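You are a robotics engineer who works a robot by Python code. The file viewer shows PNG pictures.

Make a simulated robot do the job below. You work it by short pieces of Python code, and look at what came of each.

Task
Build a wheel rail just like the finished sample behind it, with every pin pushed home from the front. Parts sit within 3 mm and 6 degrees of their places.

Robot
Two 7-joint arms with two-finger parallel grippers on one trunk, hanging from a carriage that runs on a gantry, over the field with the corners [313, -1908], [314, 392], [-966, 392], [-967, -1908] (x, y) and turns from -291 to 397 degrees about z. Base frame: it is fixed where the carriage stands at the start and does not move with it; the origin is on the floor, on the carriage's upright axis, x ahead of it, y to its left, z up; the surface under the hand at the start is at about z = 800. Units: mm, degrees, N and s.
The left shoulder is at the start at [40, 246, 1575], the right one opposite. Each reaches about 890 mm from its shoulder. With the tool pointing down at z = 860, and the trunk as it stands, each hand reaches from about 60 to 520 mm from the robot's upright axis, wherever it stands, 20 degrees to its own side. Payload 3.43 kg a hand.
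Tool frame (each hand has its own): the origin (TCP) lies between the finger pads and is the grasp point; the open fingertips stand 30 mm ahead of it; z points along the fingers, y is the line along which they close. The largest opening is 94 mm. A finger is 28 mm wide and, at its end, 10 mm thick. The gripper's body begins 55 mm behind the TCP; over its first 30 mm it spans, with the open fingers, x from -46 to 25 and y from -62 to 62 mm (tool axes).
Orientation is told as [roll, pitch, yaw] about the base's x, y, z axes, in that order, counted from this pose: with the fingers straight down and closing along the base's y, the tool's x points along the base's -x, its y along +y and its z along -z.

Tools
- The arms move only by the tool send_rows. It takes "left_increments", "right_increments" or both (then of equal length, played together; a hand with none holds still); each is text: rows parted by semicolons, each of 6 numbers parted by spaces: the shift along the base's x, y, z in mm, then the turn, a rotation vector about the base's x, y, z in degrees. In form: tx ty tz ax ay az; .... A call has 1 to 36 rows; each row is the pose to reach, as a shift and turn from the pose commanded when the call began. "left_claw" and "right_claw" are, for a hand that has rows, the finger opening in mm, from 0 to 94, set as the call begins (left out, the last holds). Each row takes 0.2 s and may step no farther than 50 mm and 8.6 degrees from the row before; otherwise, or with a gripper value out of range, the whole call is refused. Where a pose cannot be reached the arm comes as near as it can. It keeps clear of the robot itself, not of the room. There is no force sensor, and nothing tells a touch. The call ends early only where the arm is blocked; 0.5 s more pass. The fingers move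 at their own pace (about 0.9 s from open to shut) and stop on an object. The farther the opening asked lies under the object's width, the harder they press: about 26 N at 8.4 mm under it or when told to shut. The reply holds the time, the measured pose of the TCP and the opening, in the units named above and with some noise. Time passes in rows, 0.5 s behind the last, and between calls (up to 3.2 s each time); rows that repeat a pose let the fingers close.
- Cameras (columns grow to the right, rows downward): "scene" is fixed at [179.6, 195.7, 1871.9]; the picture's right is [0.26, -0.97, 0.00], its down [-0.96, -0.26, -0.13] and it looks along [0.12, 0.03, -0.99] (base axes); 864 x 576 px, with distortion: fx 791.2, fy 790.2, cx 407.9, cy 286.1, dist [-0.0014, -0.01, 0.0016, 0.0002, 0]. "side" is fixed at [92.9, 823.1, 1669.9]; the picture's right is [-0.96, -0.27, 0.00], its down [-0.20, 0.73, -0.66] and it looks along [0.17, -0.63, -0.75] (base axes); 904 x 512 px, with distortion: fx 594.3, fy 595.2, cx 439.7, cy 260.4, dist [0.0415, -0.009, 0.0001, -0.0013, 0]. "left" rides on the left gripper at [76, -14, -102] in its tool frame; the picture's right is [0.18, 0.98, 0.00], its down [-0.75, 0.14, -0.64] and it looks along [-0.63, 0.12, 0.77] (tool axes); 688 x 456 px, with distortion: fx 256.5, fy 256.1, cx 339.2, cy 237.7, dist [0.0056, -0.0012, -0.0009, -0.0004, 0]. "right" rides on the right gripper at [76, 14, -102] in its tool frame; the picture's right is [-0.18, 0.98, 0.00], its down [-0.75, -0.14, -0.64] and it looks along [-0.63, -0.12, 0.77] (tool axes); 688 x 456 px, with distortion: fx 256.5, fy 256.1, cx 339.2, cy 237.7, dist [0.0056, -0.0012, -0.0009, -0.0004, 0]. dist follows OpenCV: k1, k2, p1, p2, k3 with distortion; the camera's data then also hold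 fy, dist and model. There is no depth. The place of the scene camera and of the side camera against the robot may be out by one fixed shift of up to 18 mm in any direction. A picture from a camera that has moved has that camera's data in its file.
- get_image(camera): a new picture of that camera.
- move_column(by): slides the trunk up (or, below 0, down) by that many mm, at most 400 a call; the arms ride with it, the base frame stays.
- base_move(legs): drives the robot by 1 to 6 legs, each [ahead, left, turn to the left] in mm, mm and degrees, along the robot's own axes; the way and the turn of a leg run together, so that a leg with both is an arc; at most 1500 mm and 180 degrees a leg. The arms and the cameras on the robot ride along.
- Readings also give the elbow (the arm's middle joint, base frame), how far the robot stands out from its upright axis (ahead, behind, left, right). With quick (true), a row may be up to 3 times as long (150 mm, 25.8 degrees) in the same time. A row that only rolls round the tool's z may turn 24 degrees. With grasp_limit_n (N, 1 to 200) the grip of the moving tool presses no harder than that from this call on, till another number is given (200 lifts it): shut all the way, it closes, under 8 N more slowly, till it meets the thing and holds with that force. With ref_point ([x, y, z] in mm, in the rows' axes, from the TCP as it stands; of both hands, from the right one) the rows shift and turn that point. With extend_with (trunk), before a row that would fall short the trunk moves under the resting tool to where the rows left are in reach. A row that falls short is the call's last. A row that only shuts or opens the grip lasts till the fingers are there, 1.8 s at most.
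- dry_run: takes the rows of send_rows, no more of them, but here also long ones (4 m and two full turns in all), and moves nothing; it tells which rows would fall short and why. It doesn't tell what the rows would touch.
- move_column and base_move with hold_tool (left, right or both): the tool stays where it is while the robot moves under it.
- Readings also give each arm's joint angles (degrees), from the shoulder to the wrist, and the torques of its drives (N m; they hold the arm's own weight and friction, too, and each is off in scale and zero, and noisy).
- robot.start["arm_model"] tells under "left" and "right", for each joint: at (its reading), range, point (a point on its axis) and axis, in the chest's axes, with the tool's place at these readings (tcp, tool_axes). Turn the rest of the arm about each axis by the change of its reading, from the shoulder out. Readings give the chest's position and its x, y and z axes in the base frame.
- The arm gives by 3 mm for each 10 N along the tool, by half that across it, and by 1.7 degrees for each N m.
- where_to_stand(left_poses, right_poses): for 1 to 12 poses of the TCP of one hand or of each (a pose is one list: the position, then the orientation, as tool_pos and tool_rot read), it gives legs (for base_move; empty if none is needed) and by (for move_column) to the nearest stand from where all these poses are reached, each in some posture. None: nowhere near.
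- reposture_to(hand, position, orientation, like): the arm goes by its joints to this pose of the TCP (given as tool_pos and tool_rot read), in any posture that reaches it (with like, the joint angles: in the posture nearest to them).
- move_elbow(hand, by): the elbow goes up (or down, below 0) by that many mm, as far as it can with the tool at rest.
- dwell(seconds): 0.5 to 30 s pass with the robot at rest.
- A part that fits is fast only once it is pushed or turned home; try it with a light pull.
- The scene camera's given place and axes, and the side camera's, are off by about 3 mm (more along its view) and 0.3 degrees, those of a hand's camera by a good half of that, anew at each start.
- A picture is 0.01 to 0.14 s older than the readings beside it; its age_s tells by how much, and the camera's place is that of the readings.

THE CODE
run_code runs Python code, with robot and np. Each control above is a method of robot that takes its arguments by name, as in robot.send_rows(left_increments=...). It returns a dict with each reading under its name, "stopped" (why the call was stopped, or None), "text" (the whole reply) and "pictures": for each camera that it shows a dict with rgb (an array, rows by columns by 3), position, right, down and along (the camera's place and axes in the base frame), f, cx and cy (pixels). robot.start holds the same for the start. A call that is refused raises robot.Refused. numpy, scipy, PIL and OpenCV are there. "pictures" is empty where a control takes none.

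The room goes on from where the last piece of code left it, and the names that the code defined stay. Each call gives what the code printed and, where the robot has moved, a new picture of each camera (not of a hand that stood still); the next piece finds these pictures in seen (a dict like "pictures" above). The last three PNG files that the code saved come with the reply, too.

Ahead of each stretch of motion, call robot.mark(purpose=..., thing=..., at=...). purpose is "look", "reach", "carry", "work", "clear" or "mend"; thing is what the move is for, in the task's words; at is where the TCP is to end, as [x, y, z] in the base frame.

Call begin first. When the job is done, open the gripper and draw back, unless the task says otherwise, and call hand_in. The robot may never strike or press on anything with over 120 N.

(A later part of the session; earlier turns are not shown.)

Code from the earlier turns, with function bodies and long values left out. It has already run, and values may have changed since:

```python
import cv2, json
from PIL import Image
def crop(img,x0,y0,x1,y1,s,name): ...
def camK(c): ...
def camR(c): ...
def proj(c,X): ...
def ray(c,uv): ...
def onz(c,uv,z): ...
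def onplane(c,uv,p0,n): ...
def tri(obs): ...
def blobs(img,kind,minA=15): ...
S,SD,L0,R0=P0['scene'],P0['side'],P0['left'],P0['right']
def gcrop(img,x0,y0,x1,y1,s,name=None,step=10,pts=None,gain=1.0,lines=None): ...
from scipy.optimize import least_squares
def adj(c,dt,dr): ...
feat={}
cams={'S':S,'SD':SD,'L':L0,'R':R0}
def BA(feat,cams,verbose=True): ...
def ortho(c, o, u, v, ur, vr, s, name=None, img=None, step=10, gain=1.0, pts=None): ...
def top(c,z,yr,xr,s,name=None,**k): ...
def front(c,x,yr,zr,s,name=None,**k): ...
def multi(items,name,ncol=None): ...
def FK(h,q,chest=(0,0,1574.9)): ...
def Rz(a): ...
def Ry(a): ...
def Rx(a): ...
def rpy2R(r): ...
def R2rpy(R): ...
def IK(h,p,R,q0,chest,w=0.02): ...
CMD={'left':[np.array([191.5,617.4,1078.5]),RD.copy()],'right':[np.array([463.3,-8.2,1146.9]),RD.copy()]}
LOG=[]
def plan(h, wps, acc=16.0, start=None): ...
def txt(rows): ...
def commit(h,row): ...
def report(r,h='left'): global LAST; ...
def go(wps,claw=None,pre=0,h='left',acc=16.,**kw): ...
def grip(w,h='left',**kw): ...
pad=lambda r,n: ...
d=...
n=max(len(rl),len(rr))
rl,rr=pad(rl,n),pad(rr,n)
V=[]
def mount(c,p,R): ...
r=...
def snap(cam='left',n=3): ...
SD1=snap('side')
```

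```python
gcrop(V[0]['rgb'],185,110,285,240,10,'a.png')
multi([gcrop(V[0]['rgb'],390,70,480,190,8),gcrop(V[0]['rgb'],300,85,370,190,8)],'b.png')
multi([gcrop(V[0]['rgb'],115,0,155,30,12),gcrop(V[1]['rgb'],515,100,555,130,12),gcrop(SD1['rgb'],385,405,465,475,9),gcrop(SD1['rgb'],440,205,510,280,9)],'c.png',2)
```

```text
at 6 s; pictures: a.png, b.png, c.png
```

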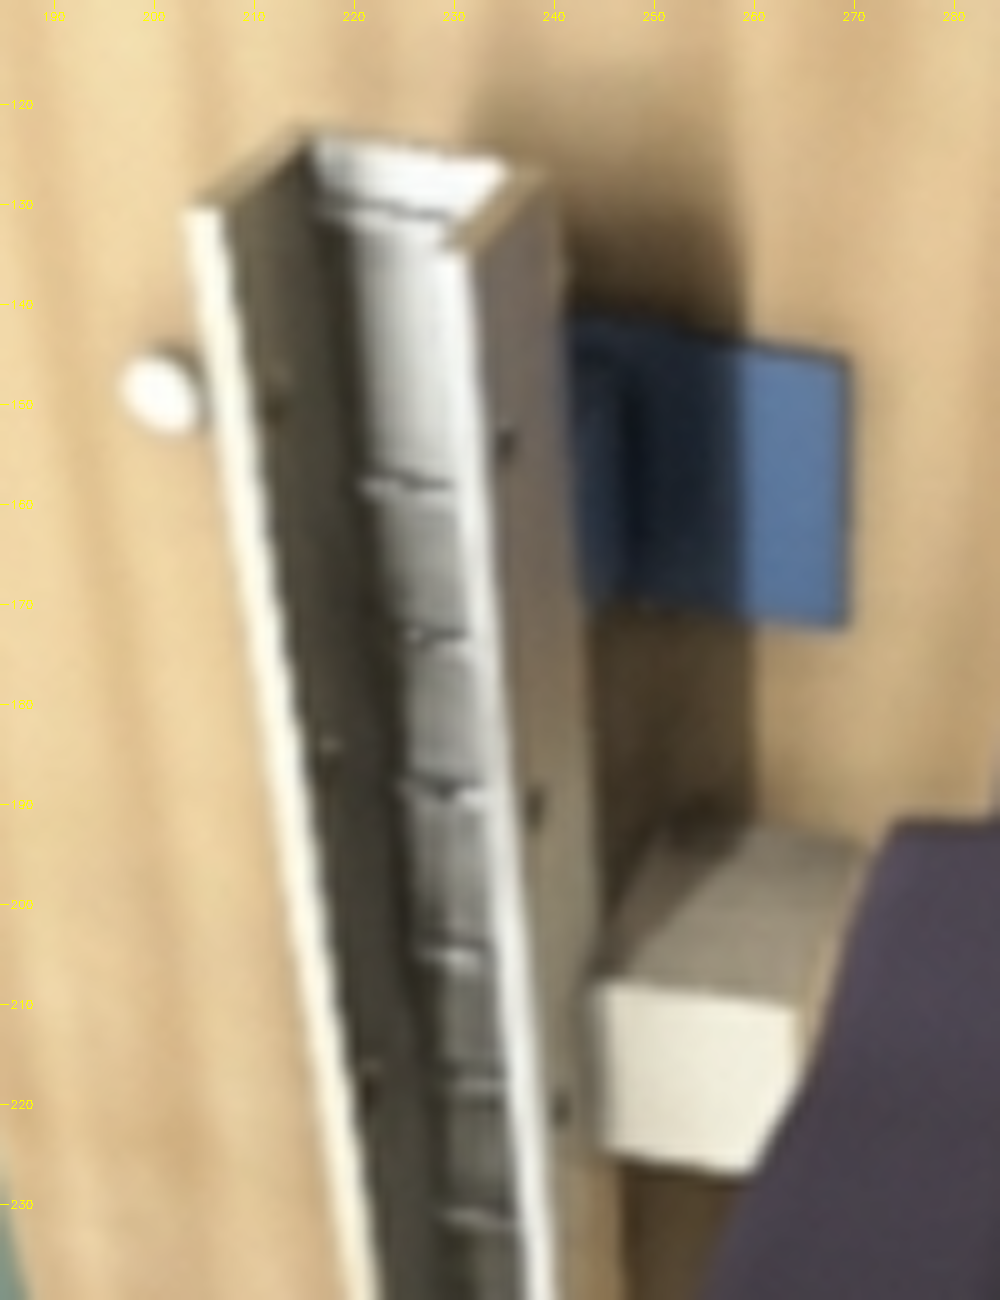

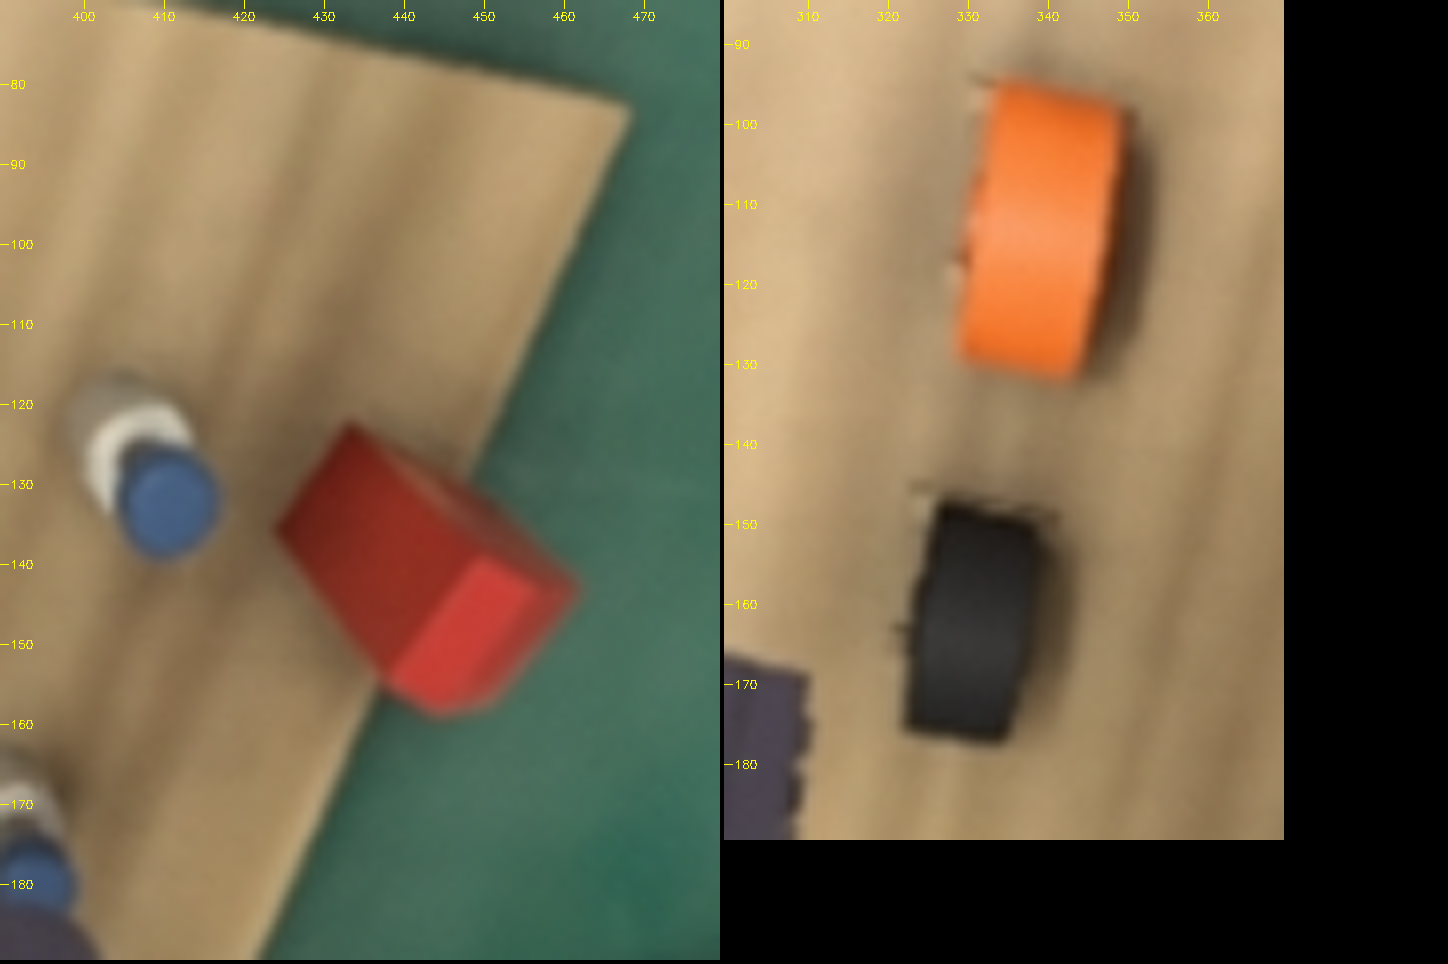

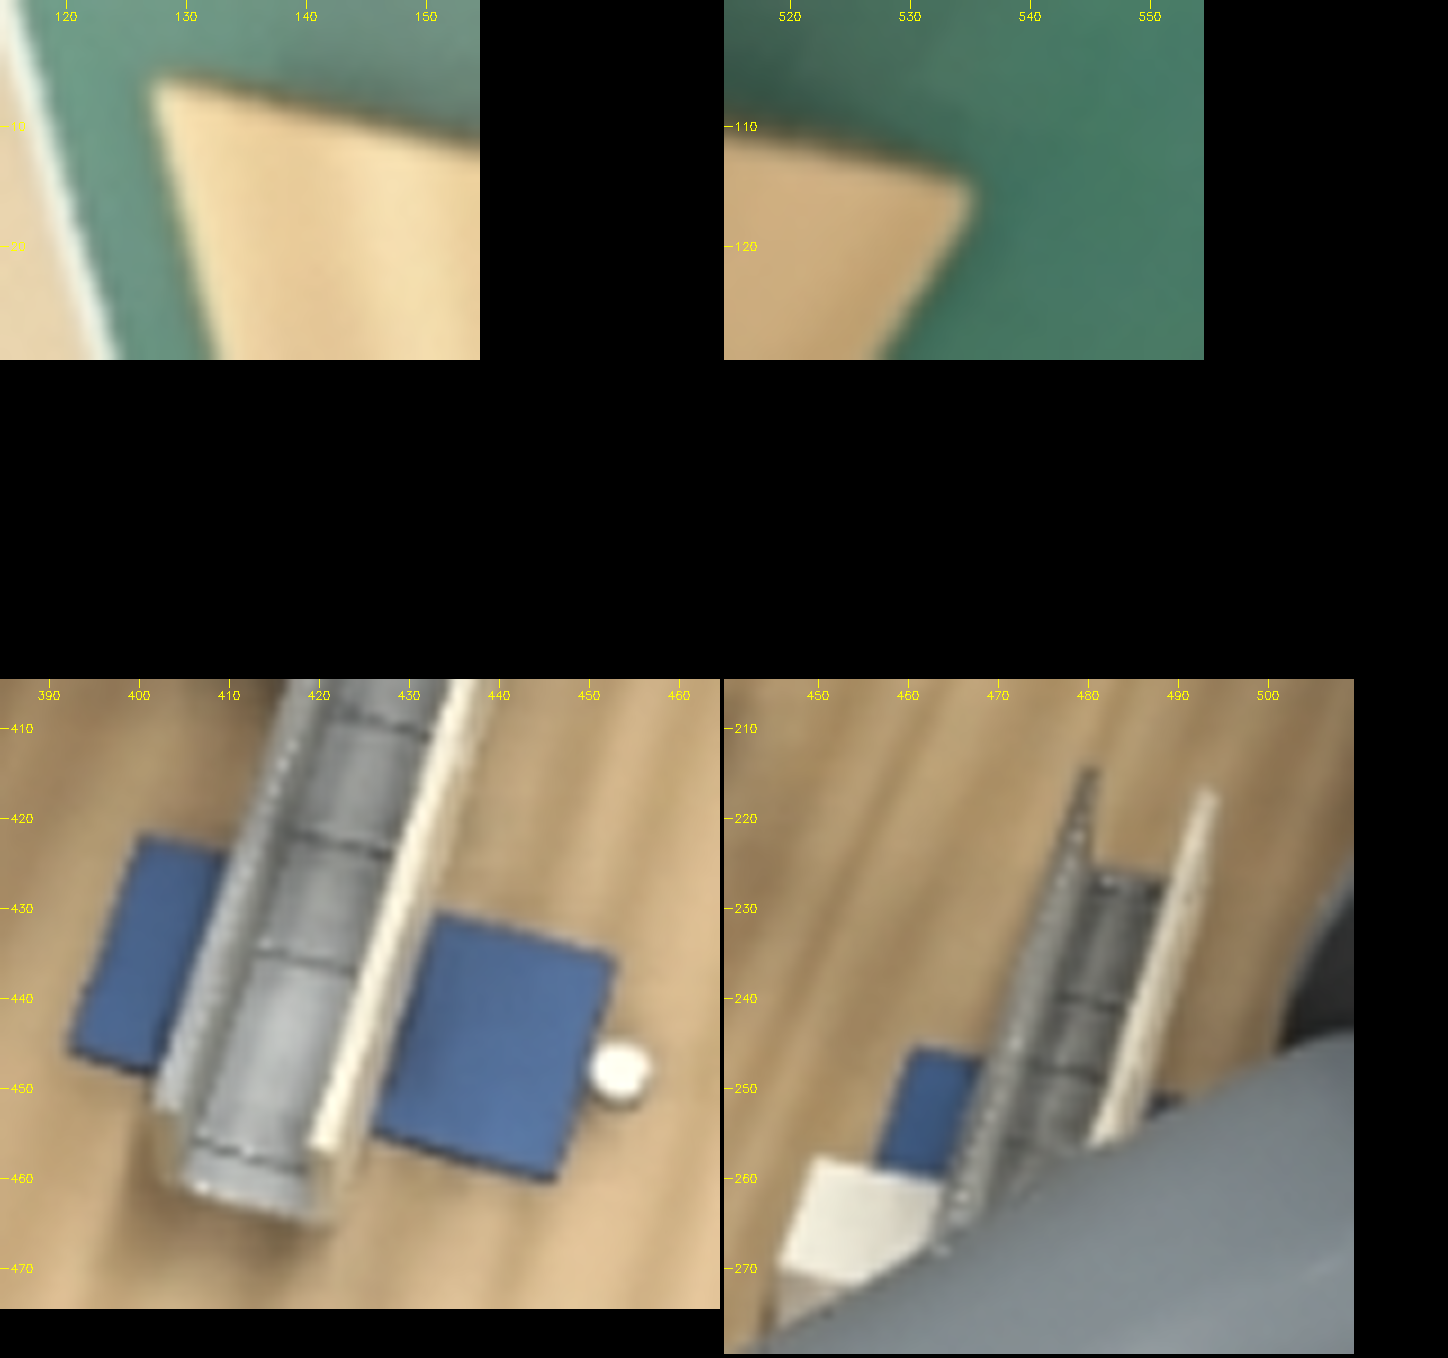

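```python
def add(n,**k): feat.setdefault(n,{}).update(k)
add('fw',V0=(202.8,130.3),V1=(120,195.7),SD=(422,457.5))
add('fwi',V0=(206.6,130.6),V1=(125.8,196.5),L=(228,110.8),SD=(419,456.8))
add('rw',V0=(231.8,134.5),V1=(166.8,203),SD=(401.5,452))
add('rwi',V0=(228.5,134),V1=(161,202))
add('fwb',V0=(214,122),V1=(146,175.5),L=(236.3,100.5))
add('rwb',V0=(239,125.7),V1=(187.5,181))
add('ft3',V0=(269.3,146),V1=(240,198.3),SD=(392,445.7),S=(218,273.7))
add('ft4',V0=(269.3,172.7),V1=(242.7,231),SD=(400.3,421.5),S=(246.5,281.5))
add('ft1',SD=(446,460));add('ft2',SD=(453.2,435.6));add('wb1',V0=(264.3,210.7))
add('bl',V0=(468.7,82.7),V1=(535.7,115));add('bfl',V0=(127,5.8))
add('r1',V0=(450,139),V1=(514.3,207.3),S=(203.2,103),SD=(234,436))
add('r2',V0=(437.5,154.5),V1=(492,227.7),S=(216.3,110.5),SD=(244.6,424.5))
add('r3',V0=(456.5,143),V1=(524.7,213),S=(206.8,96.8),SD=(229,433.5))
add('r4',V0=(444,159.3),V1=(501.5,234),S=(219.8,104),SD=(239,420.3))
add('rb1',V0=(433.5,122),V1=(476.8,167.8),SD=(245,454),S=(215,119.5))
add('rb2',V0=(423.7,135.7),V1=(461,186),SD=(254,443.3),S=(226.8,126))
add('hro0',V0=(235.3,153.7),V1=(179.7,224));add('hfi0',V0=(212,149.3),V1=(142.5,219));add('hfi1',V0=(217,185.2),V1=(159.7,263.5))
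add('ptop0',V0=(410.8,133),V1=(449.5,192.7),S=(204.7,136),SD=(264.3,443.5))
add('fwR',S=(543,404.8),SD=(494.7,217));add('rwR',S=(548.7,381.8),SD=(479.3,214))
cams.update(V0=V[0],V1=V[1])
def mnt(c,m):
    Rc=camR(c).T
    return adj(c,Rc@m[:3],Rc@m[3:])
def BA2(feat,cams,verbose=True):
    names=list(feat); cn=list(cams)
    X0=np.array([tri([(cams[k],uv) for k,uv in feat[n].items()])[0] for n in names])
    fixed=('S','SD')
    def unpack(p):
        sh=p[:3]; m=p[3:9]; out={}
        for i,k in enumerate(cn):
            q=p[9+6*i:15+6*i]
            c=cams[k] if k in fixed or k[0]=='R' else mnt(cams[k],m)
            out[k]=adj(c,q[:3]+(sh if k in fixed else 0),q[3:])
        return out,p[9+6*len(cn):].reshape(-1,3)
    idx={k:[(j,feat[n][k]) for j,n in enumerate(names) if k in feat[n]] for k in cn}
    def res(p):
        cs,X=unpack(p); r=[p[:3]/10,p[3:6]/1.3,p[6:9]/.17]
        for i,k in enumerate(cn):
            q=p[9+6*i:15+6*i]
            s=(2.5,.25) if k in fixed else (1.5,.2) if k[0]=='R' else (.5,.06)
            r+= [q[:3]/s[0],q[3:]/s[1]]
            if idx[k]: r.append(((proj(cs[k],X[[j for j,_ in idx[k]]])-np.array([u for _,u in idx[k]]))/0.4).ravel())
        return np.concatenate(r)
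    p=least_squares(res,np.r_[np.zeros(9+6*len(cn)),X0.ravel()],loss='soft_l1').x
    cs,X=unpack(p)
    if verbose:
        print('shift',p[:3],'mount',np.round(p[3:9],2).tolist())
        for i,k in enumerate(cn): print(k,np.round(p[9+6*i:15+6*i],2).tolist())
        for n,x in zip(names,X): print(n,x,round(max(np.abs(proj(cs[k],x)[0]-uv).max() for k,uv in feat[n].items()),1))
    return cs,dict(zip(names,X)),p[3:9]
cs,XX,MNT=BA2(feat,cams)
c=cs['V1'];p,R=CMD['left']
for sy,uv in [(-20,(310.3,168.8)),(20,(384.3,182))]:
    print('tip',proj(c,p+R@[14,sy,30]),uv, R.T@(onplane(c,uv,p+R@[14,0,0],R[:,0])-p))
```

```text
shift [  0.9 -10.4  -1.4] mount [-2.45, -0.56, -1.6, -0.0, -0.01, 0.02]
S [0.28, 0.49, -3.21, -0.08, -0.08, 0.03]
SD [-0.22, -1.0, 2.87, -0.03, -0.03, -0.16]
L [0.02, -0.05, -0.17, -0.0, 0.02, 0.06]
R [1.54, -0.76, -0.59, -0.19, -0.03, -0.23]
V0 [-0.24, -0.31, 0.18, -0.04, -0.0, -0.11]
V1 [0.07, 0.7, 0.05, 0.01, -0.0, 0.01]
pin0 [429.3 528.2 856.3] 0.1
pin1 [429.3 466.1 857.1] 0.0
pin2 [429.3 403.9 856. ] 0.0
pin3 [429.2 341.9 856.7] 0.1
pin4 [429.2 279.9 856.5] 0.7
pin5 [429.2 217.5 855.9] 0.3
pin6 [429.1 155.2 855.3] 0.4
pin7 [428.5  93.8 856.2] 0.2
pin8 [428.5  31.3 855.4] 0.3
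pin9 [428.3 -30.8 854.8] 0.3
sp0 [600.1 413.6 921.6] 0.3
sp1 [601.1 365.5 922.3] 0.3
sp2 [602.2 317.4 921.7] 0.2
sp3 [603.4 269.3 921.3] 0.1
sp4 [604.4 221.3 920.9] 0.2
sp5 [606.  173.2 920.5] 0.2
sp6 [606.8 125.3 920.5] 0.0
sp7 [607.8  77.  920. ] 0.1
sp8 [609.   28.5 920. ] 0.2
sp9 [608.8 -19.3 920.7] 0.1
bl [489.5 583.  815.2] 1.5
br [ 488.3 -107.9  813.1] 0.8
fw [204.6 498.  882.5] 0.5
rw [233.6 498.2 883. ] 0.5
ft1 [177.3 468.2 820.6] 0.4
ft2 [177.3 428.7 819.8] 0.1
wb1 [263.3 393.1 864.9] 0.2
wb2 [263.5 363.7 865.4] 0.3
bfl [118.4 582.7 813.6] 0.7
fwi [208.4 498.2 882.8] 0.4
rwi [231.4 499.7 885.1] 0.2
fwb [204.8 497.8 853.1] 0.5
rwb [233.  497.9 851.7] 0.4
ft3 [261.1 468.2 820.7] 0.3
ft4 [261.2 428.4 820.5] 0.1
r1 [466.4 535.4 880. ] 0.2
r2 [460.9 516.4 880. ] 0.4
r3 [475.1 533.1 881.2] 0.9
r4 [469.6 513.4 882. ] 0.4
rb1 [466.3 535.2 817.2] 0.6
rb2 [461.  516.6 817.7] 0.3
hro0 [233.6 474.5 875.6] 0.1
hfi0 [208.7 475.4 876.6] 0.0
hfi1 [209.7 429.9 877.8] 0.5
ptop0 [429.4 527.9 858.9] 0.5
fwR [203.6  18.1 882.6] 0.1
rwR [232.9  18.1 882.8] 0.1
tip [[310.4 167.9]] (310.3, 168.8) [ 14.  -20.   28.9]
tip [[379.9 179.8]] (384.3, 182) [14.  22.4 28.1]
at 6 s; pictures: none, as the robot has not moved
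```

```python
from scipy.ndimage import map_coordinates
from scipy.spatial import ConvexHull
def score(img,kind):
    f=img.astype(float)+3; R,G,B=f[...,0],f[...,1],f[...,2]
    if kind=='orange': return (R-1.35*G)/255*1.0
    if kind=='black': return -(R)/255
    if kind=='blue': return (B-R)/255
    if kind=='red': return (R-1.3*G)/255
    if kind=='yellow': return (0.5*(R+G)-1.6*B)/255
def cyl(c,ax,r,L,n=48):
    ax=np.array(ax,float);ax/=np.linalg.norm(ax); u=np.cross(ax,[0.3,0.5,0.8]);u/=np.linalg.norm(u);v=np.cross(ax,u)
    t=np.linspace(0,2*np.pi,n,endpoint=False); ring=r*(np.cos(t)[:,None]*u+np.sin(t)[:,None]*v)
    return np.vstack([c+ring-ax*L/2,c+ring+ax*L/2])
def hull(c,X):
    p=proj(c,X); return p[ConvexHull(p).vertices]
def edges(c,sc_,X,rng=3.5,mask=None,minc=0.04,sp=1.5):
    H=hull(c,X); Hn=np.roll(H,-1,0); L=np.linalg.norm(Hn-H,axis=1); cum=np.r_[0,np.cumsum(L)]
    out=[]
    ts=np.arange(-rng,rng+.01,.25)
    for s in np.arange(0.3,cum[-1],sp):
        i=np.searchsorted(cum,s)-1; d=(Hn[i]-H[i])/L[i]; p=H[i]+d*(s-cum[i]); n=np.array([d[1],-d[0]])
        q=p+ts[:,None]*n
        if mask is not None and map_coordinates(mask.astype(float),[q[:,1],q[:,0]],order=1).max()>0.1: continue
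        v=map_coordinates(sc_,[q[:,1],q[:,0]],order=1); g=-(v[4:]-v[:-4]); k=np.argmax(g)
        if g[k]<minc or k==0 or k==len(g)-1: continue
        w=np.clip(g-0.5*g[k],0,None); lo=k;hi=k
        while lo>0 and w[lo-1]>0: lo-=1
        while hi<len(w)-1 and w[hi+1]>0: hi+=1
        t=(w[lo:hi+1]*ts[2:-2][lo:hi+1]).sum()/w[lo:hi+1].sum()
        out.append(p+t*n)
    return np.array(out).reshape(-1,2)
def sdist(H,E):
    Hn=np.roll(H,-1,0); d=Hn-H; d/=np.linalg.norm(d,axis=1)[:,None]; n=np.c_[d[:,1],-d[:,0]]
    return ((E[:,None,:]-H[None])*n[None]).sum(2).max(1)
def fitsil(model,p0,views,kind,prior=None,masks=None,rngs=(5,3,2.5),minc=0.04):
    p=np.array(p0,float); scs=[score(c['rgb'],kind) for c in views]; masks=masks or [None]*len(views)
    for rng in rngs:
        E=[edges(c,s,model(p),rng,m,minc) for c,s,m in zip(views,scs,masks)]
        def res(q):
            r=[sdist(hull(c,model(q)),e) for c,e in zip(views,E) if len(e)]
            if prior is not None: r.append((q-np.array(p0))/np.array(prior))
            return np.concatenate(r)
        s=least_squares(res,p,loss='cauchy',f_scale=0.5,diff_step=None,x_scale=1.0); p=s.x
    return p,E,np.median(np.abs(s.fun))
def show(c,Xs,E=None,pad=14,s=8,gain=1.0):
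    Hs=[hull(c,X) for X in Xs]; A=np.vstack(Hs)
    x0,y0=np.maximum(A.min(0).astype(int)-pad,0);x1,y1=A.max(0).astype(int)+pad
    return gcrop(c['rgb'],x0,y0,x1,y1,s,lines=[np.vstack([H,H[:1]]) for H in Hs],gain=gain)
Sa,SDa,La,Ra=cs['S'],cs['SD'],cs['L'],cs['R']
wm=lambda p:cyl(p[:3],(1,0,0),p[3],p[4])
vs=[cs['V0'],cs['V1'],Sa,SDa]
p,E,e=fitsil(wm,[346,529,834,19,18],vs,'orange');print(p,e,[len(x) for x in E])
ims=[show(c,[wm(p)]) for c in vs]
p2,E,e=fitsil(wm,[346,467,834,19,18],vs[:3],'black');print(p2,e,[len(x) for x in E])
ims+=[show(c,[wm(p2)]) for c in vs[:3]]
multi(ims,'a.png',4)
WH={}
for i,(y,k) in enumerate([(529,'orange'),(467,'black'),(342,'orange'),(280,'orange'),(218,'orange'),(155,'black'),(31,'orange'),(-31,'black')]):
    q,E,e=fitsil(wm,[346,y,p[2],p[3],p[4]],[Sa],k,prior=[50,50,.01,.5,.5]); WH[i]=q; print(i,k,q,round(e,2))
```

```text
[344.2 528.5 837.9  18.6  17.9] 0.2395658621943667 [68, 97, 58, 57]
[344.1 466.3 836.9  18.7  17.6] 0.18110842775213917 [56, 70, 56]
0 orange [344.7 528.4 837.9  18.5  17.9] 0.12
1 black [344.3 466.  837.9  18.7  17.7] 0.11
2 orange [344.2 342.2 837.9  18.6  17.9] 0.16
3 orange [344.  280.2 837.9  18.6  18. ] 0.15
4 orange [343.8 218.2 837.9  18.7  18. ] 0.15
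5 black [343.4 156.1 837.9  18.7  17.7] 0.12
6 orange [343.2  32.2 837.9  18.6  17.9] 0.12
7 black [342.9 -29.8 837.9  18.7  17.5] 0.14
at 6 s; pictures: a.png
```

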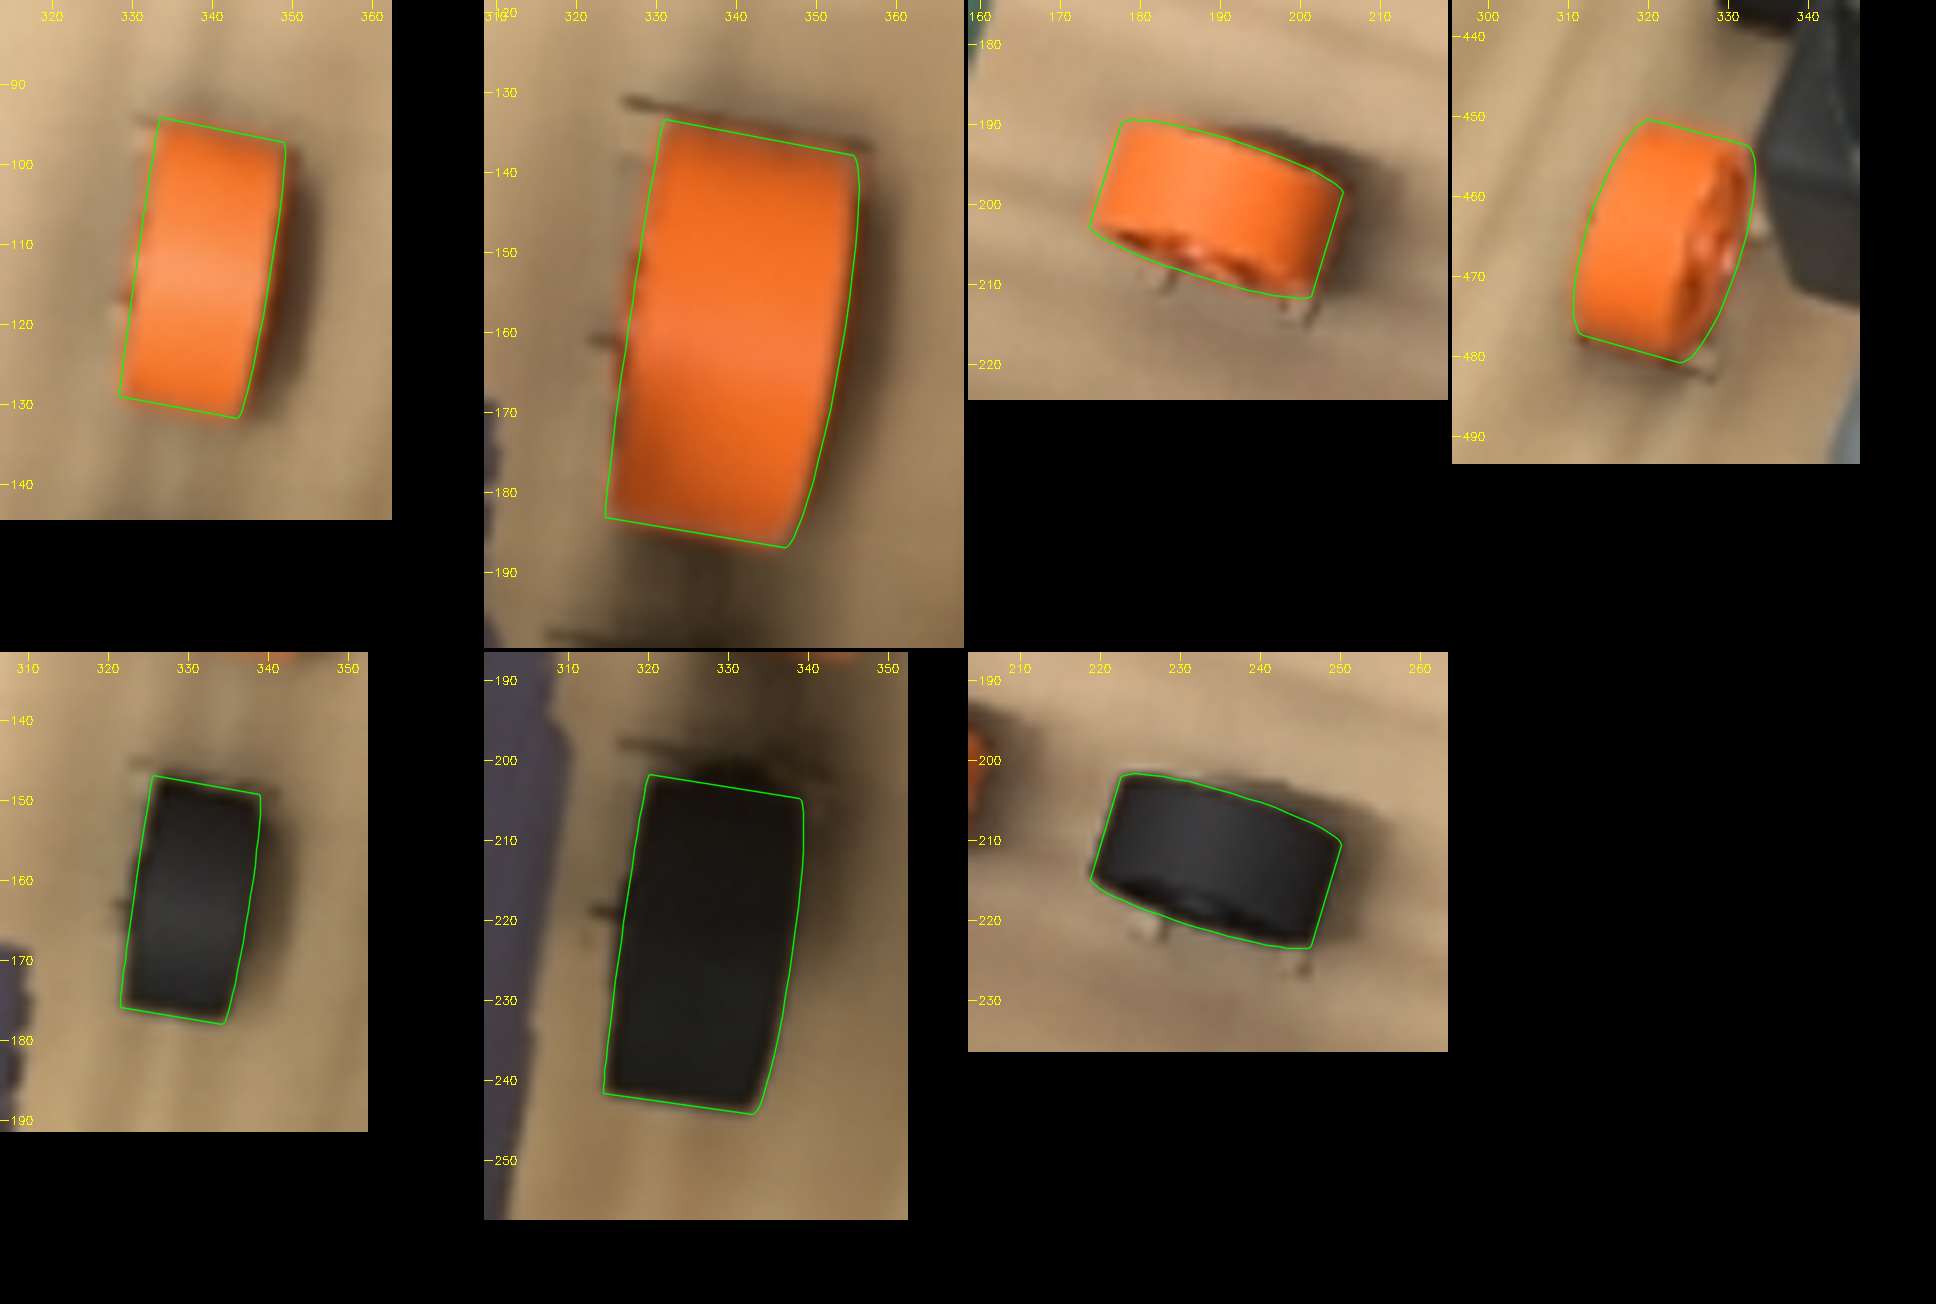

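```python
robot.mark(purpose='reach',thing='orange wheel',at=[343.6,528.5,877])
go([((343.6,528.5,900),None,15,25),((343.6,528.5,877),None,0,12)],claw=32)
V.append(snap())
grip(0,grasp_limit_n=20)
V.append(snap())
multi([gcrop(V[-2]['rgb'],280,130,410,260,6),gcrop(V[-1]['rgb'],280,130,410,260,6)],'a.png')
```

```text
4 rows t 6.8 stopped None pos [344.2 528.2 876.6] err [ 0.6 -0.3 -0.4] roterr [-0.1, 0.0, -0.2] w 32.3 q [3.1, 4.3, 47.4, 83.4, -28.5, -88.6, -109.1] chest [0.2, 0.1, 1440.0]
t 7.9 stopped None pos [344.1 528.3 876.8] err [ 0.5 -0.2 -0.2] roterr [-0.1, 0.0, -0.2] w 17.5 q [3.1, 4.3, 47.4, 83.5, -28.5, -88.6, -109.1] chest [0.2, 0.1, 1440.0]
at 8 s; pictures: scene, left, side, a.png
```

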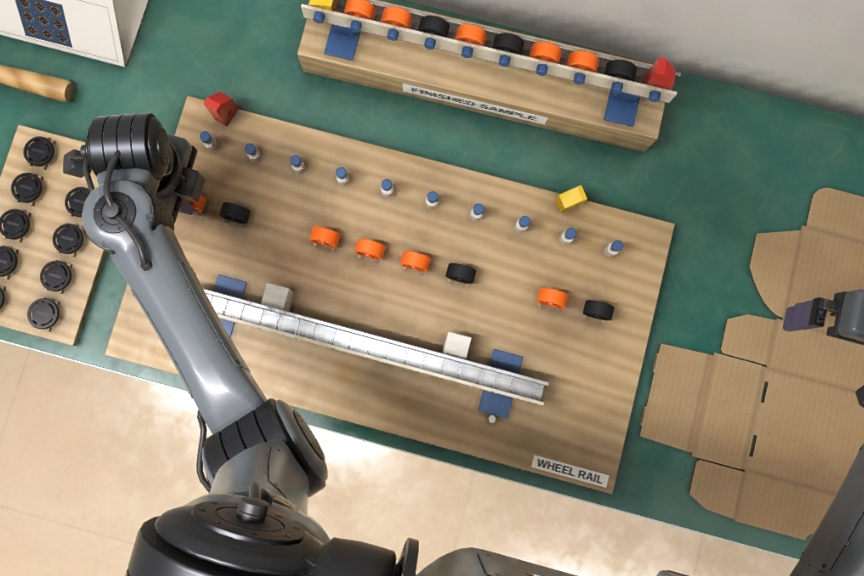

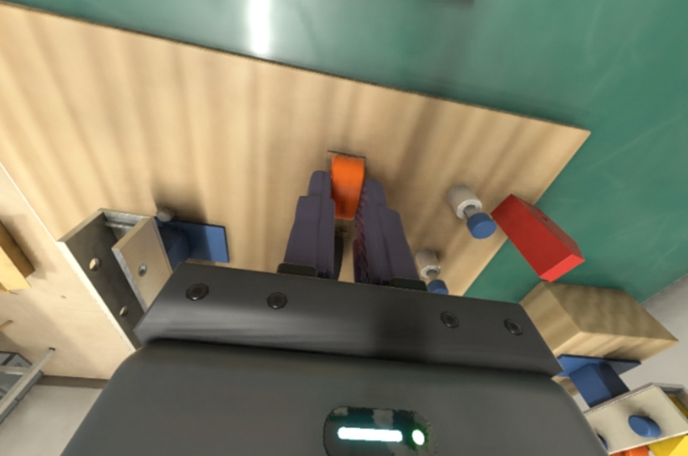

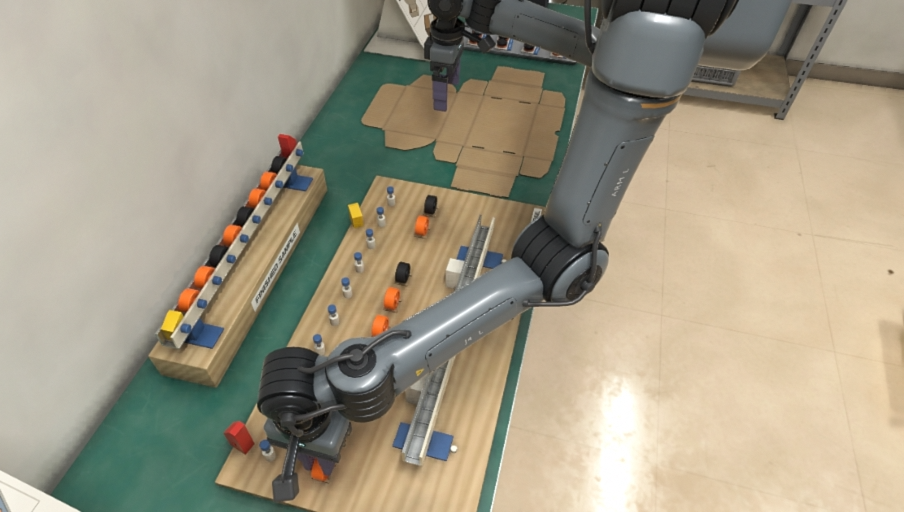

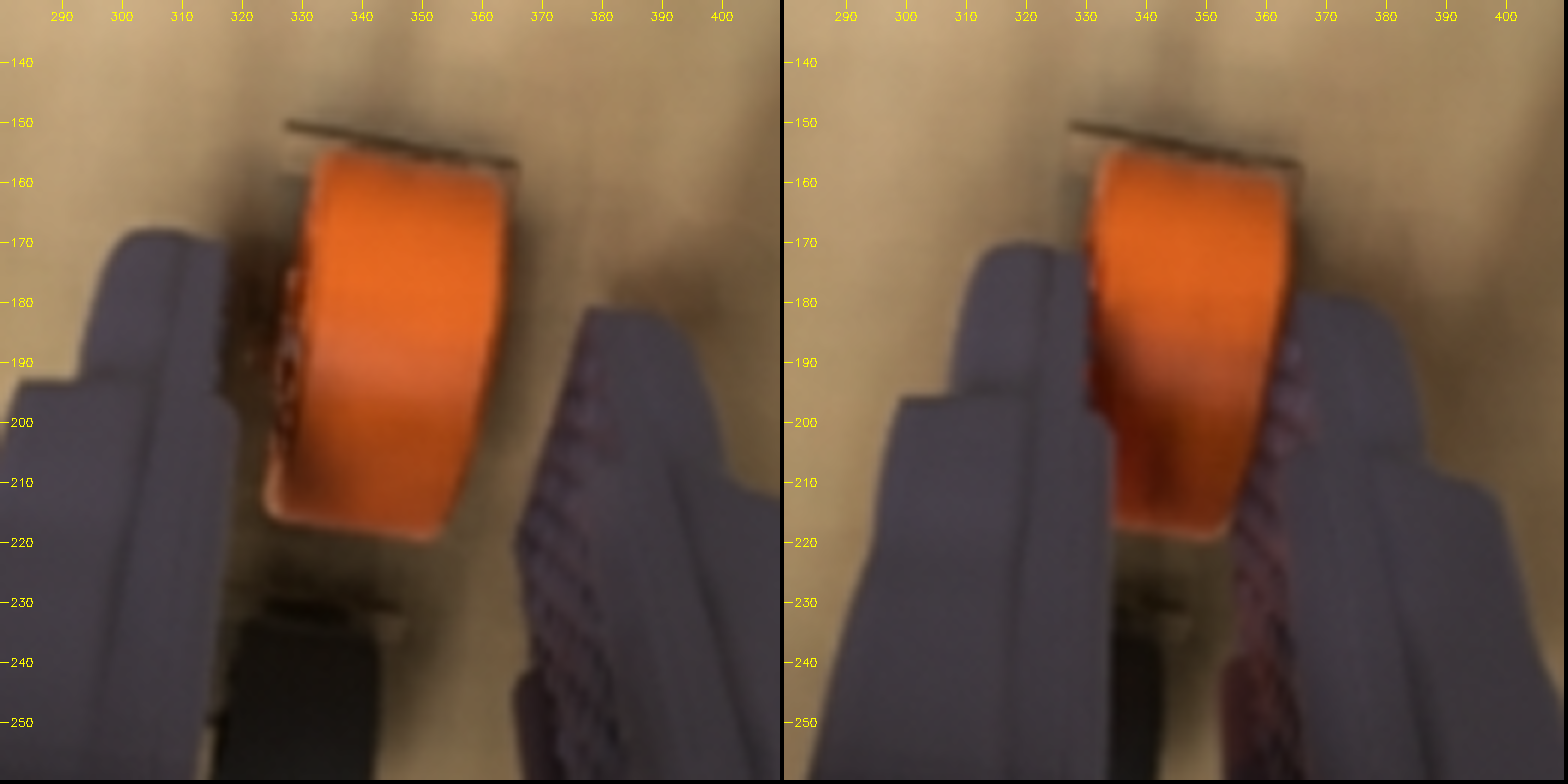

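```python
def go(wps,claw=None,pre=0,h='left',acc=16.,**kw):
    rows=plan(h,wps,acc)
    if pre: rows=np.vstack([np.zeros((pre,6)),rows])
    a={h+'_increments':txt(rows)}
    d=robot.dry_run(**a)
    if 'every row is in reach' not in d['text']: print(d['text']); raise RuntimeError('dry run')
    if claw is not None:a[h+'_claw']=claw
    r=robot.send_rows(**a,**kw); commit(h,rows[-1]); print(len(rows),'rows',end=' '); report(r,h)
    if r['stopped']: print(r['text']); raise RuntimeError('stopped')
    return r
def look(n=3):
    c=snap('left',n); c['cmd']=(CMD['left'][0].copy(),CMD['left'][1].copy()); V.append(c); return mnt(c,MNT)
HY=[474.2-48*i for i in range(10)]
XC=lambda y:219.4-(498-y)/480*0.8
robot.mark(purpose='carry',thing='orange wheel',at=[218.7,426.2,915])
go([((343.6,528.5,955),None,45,40),((218.7,HY[1],955),None,9,45),((218.7,HY[1],946),None,0,15)])
c=look()
def raillines(c,y0=498.1,y1=18.1):
    L=[]
    for dx in(-14.8,-11,11,14.2): L.append(proj(c,[(XC(y)+dx,y,882.8) for y in np.linspace(y0,y1,25)]))
    return L
gcrop(c['rgb'],280,60,420,260,6,'a.png',lines=raillines(c))
gcrop(c['rgb'],280,60,420,260,6,'b.png');
```

```text
10 rows t 12.8 stopped None pos [219.5 426.9 944.9] err [ 0.8  0.7 -1.1] roterr [-0.1, 0.0, -0.2] w 17.5 q [-35.9, 77.3, -6.0, 118.9, -55.6, -28.5, 16.3] chest [0.2, 0.1, 1440.1]
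at 13 s; pictures: scene, left, side, a.png, b.png
```

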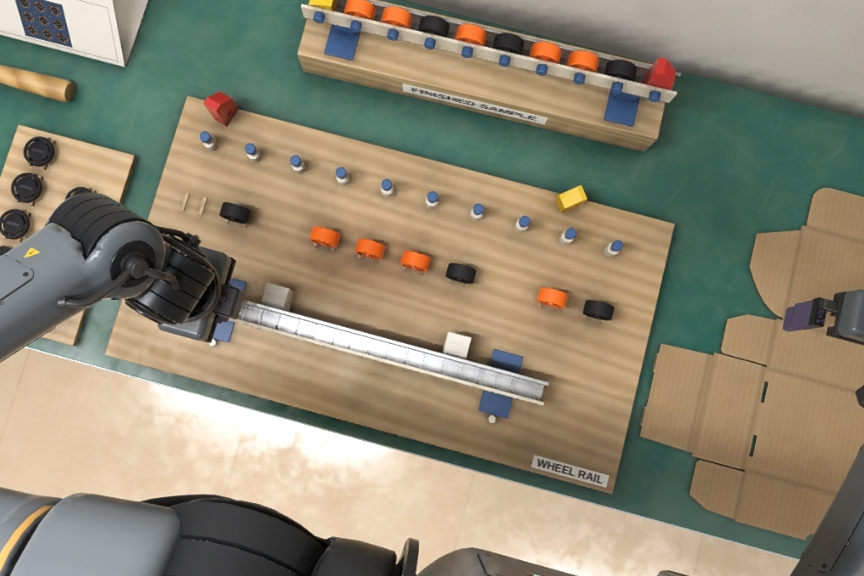

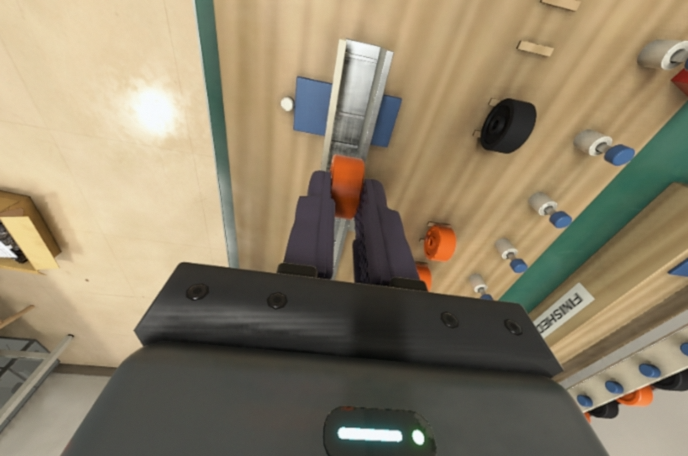

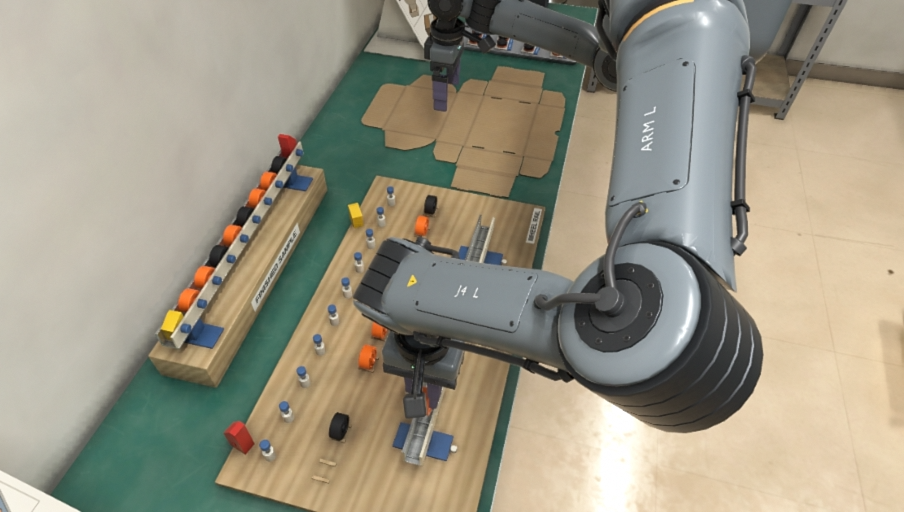

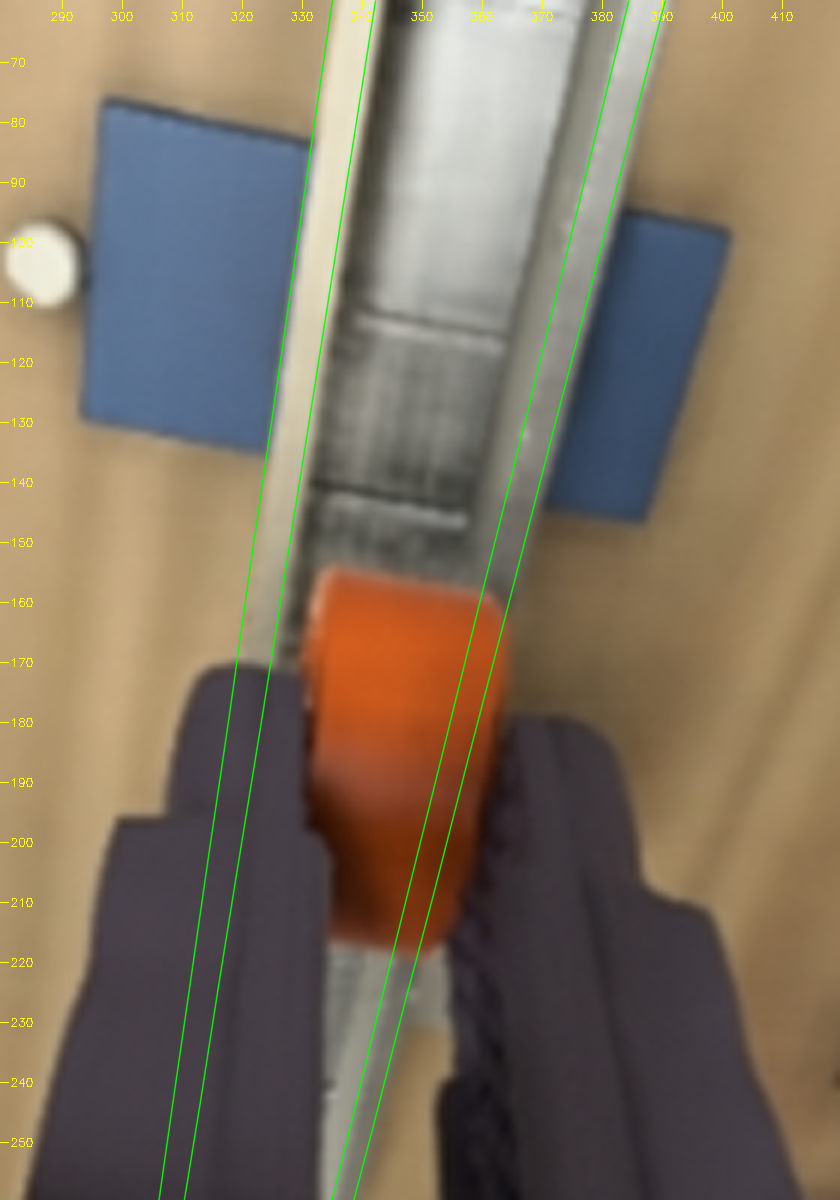

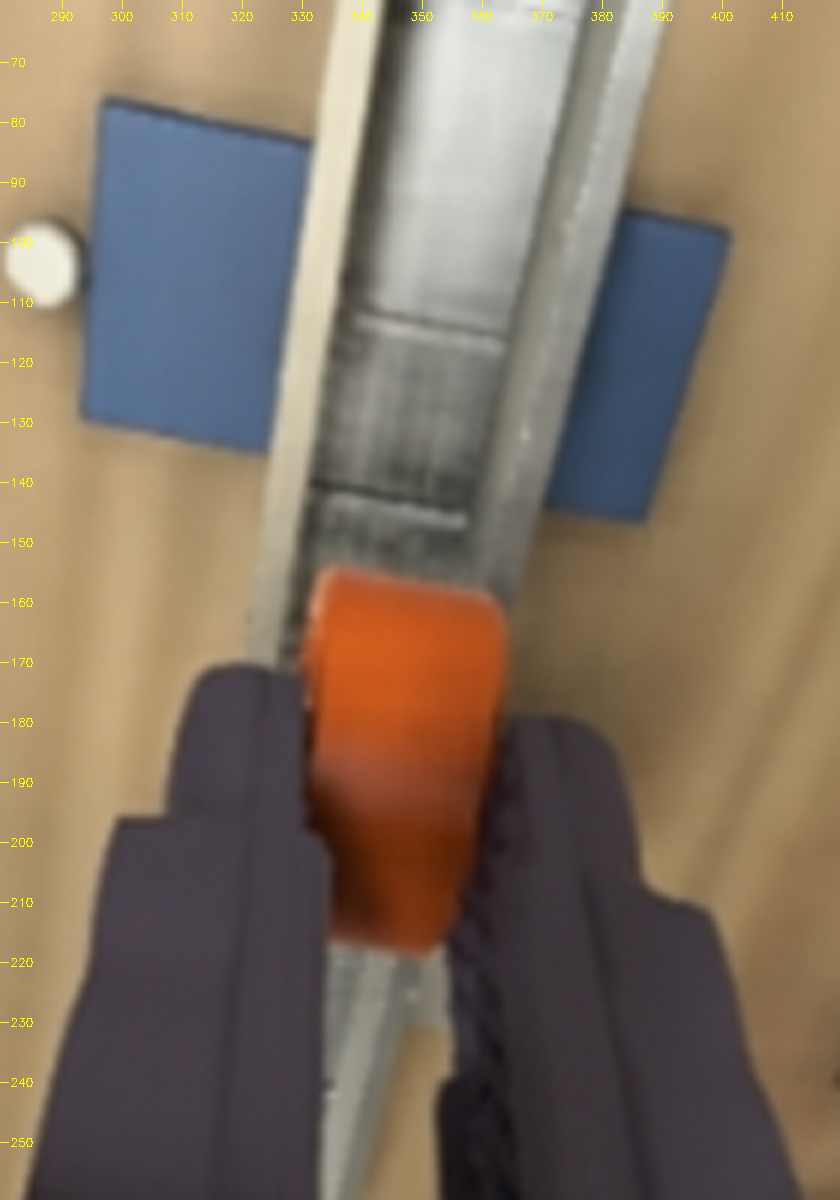

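```python
def fingermask(c,pad=1):
    im=c['rgb'].astype(int); R,G,B=im[...,0],im[...,1],im[...,2]
    m=((B>G+3)&(R>=G)&(B>R-12)&(R<130)&(B<R+25)).astype(np.uint8)
    m=cv2.morphologyEx(m,cv2.MORPH_OPEN,np.ones((3,3),np.uint8))
    return cv2.dilate(m,np.ones((2*pad+1,2*pad+1),np.uint8))>0
c2=mnt(V[2],MNT)
q,E,e=fitsil(wm,[344.2,528.5,837.5,18.7,17.9],[c2],'orange',prior=[5,5,1,.15,.15]);print('before grip',q,e,'rel cam',q[:3]-c2['position'])
rel=q[:3]-c2['position']
q,E,e=fitsil(wm,np.r_[c['position']+rel,18.7,17.9],[c],'orange',prior=[.5,1,.5,.05,.05]);print('now',q,e,q[:3]-c['position'])
def railfit(c,ys,z=882.8):
    # profile across the rail at the height of its top
    xs=np.arange(-22,22.01,.1); g=c['rgb'].astype(float)
    P=np.array([[(XC(y)+x,y,z) for x in xs] for y in ys]); uv=proj(c,P.reshape(-1,3))
    pr=np.stack([map_coordinates(g[...,k],[uv[:,1],uv[:,0]],order=1).reshape(len(ys),-1).mean(0) for k in range(3)],1)
    gr=np.linalg.norm(pr[6:]-pr[:-6],axis=1); x=xs[3:-3]; out=[]
    for e0 in(-14.8,-11,11,14.4):
        m=np.abs(x-e0)<1.7; k=np.argmax(gr*m); out.append((round(x[k],1),int(gr[k])))
    return out
print(railfit(c,np.arange(440,490,1.)))
for uv in[(351,115.3),(345,144),(366,46)]: print([onz(c,uv,z) for z in(856,858,860)])
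print(onz(c,(339,39),882.8),onz(c,(393,53),882.8))
gcrop(c['rgb'],325,25,405,75,12,'a.png');
```

```text
before grip [343.9 527.8 836.4  18.7  17.9] 0.1583157385358082 rel cam [  16.4  -77.9 -143.3]
now [220.5 427.  904.6  18.7  17.9] 0.14050031757281012 [  16.4  -77.8 -143.8]
[(np.float64(-14.4), 66), (np.float64(-10.4), 98), (np.float64(10.7), 13), (np.float64(14.8), 47)]
[array([221.2, 457.4, 856. ]), array([221. , 457.9, 858. ]), array([220.8, 458.4, 860. ])]
[array([221., 437., 856.]), array([220.8, 437.7, 858. ]), array([220.6, 438.4, 860. ])]
[array([221.9, 496.8, 856. ]), array([221.7, 496.9, 858. ]), array([221.5, 497. , 860. ])]
[205.2 498.2 882.8] [234.  497.6 882.8]
at 13 s; pictures: a.png
```

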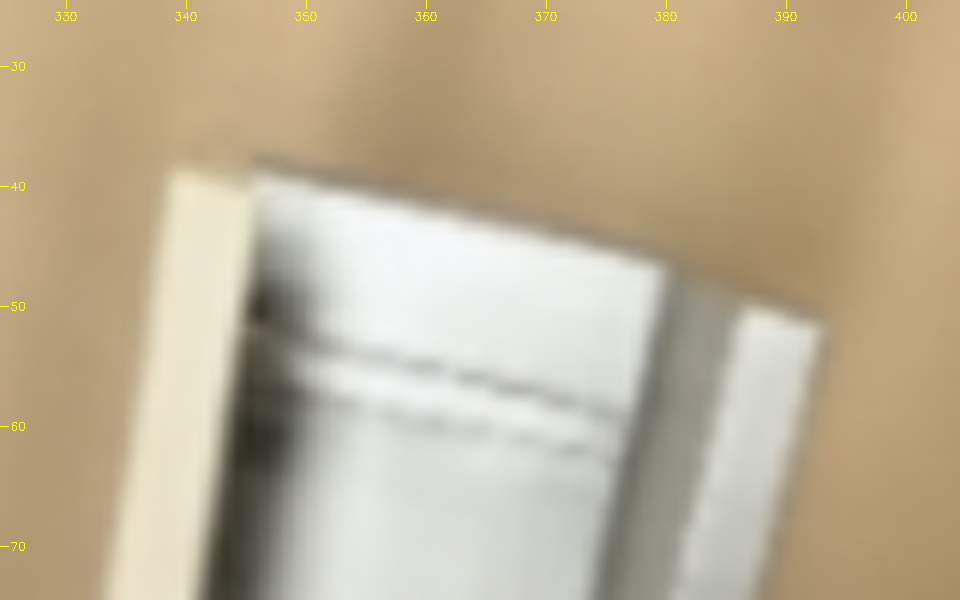

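```python
go([((217.8,425.4,943),None,3,8),((217.8,425.4,916.5),None,0,9)])
c=look()
q,E,e=fitsil(wm,np.r_[c['position']+rel,18.7,17.9],[c],'orange',prior=[.5,1,.5,.05,.05]);print('now',q,e,q[:3]-c['position'])
print(railfit(c,np.arange(450,490,1.)))
gcrop(c['rgb'],280,60,420,260,6,'a.png');
```

```text
4 rows t 14.1 stopped None pos [218.6 425.4 915.2] err [ 0.8  0.  -1.3] roterr [-0.1, 0.0, -0.2] w 17.5 q [-30.9, 71.2, -10.8, 114.2, -55.2, -31.3, 10.5] chest [0.2, 0.1, 1440.1]
now [218.5 424.2 873.   18.7  17.9] 0.1571272171411332 [  16.5  -78.9 -145.7]
[(np.float64(-15.6), 87), (np.float64(-11.4), 132), (np.float64(10.6), 18), (np.float64(13.7), 30)]
at 14 s; pictures: scene, left, side, a.png
```

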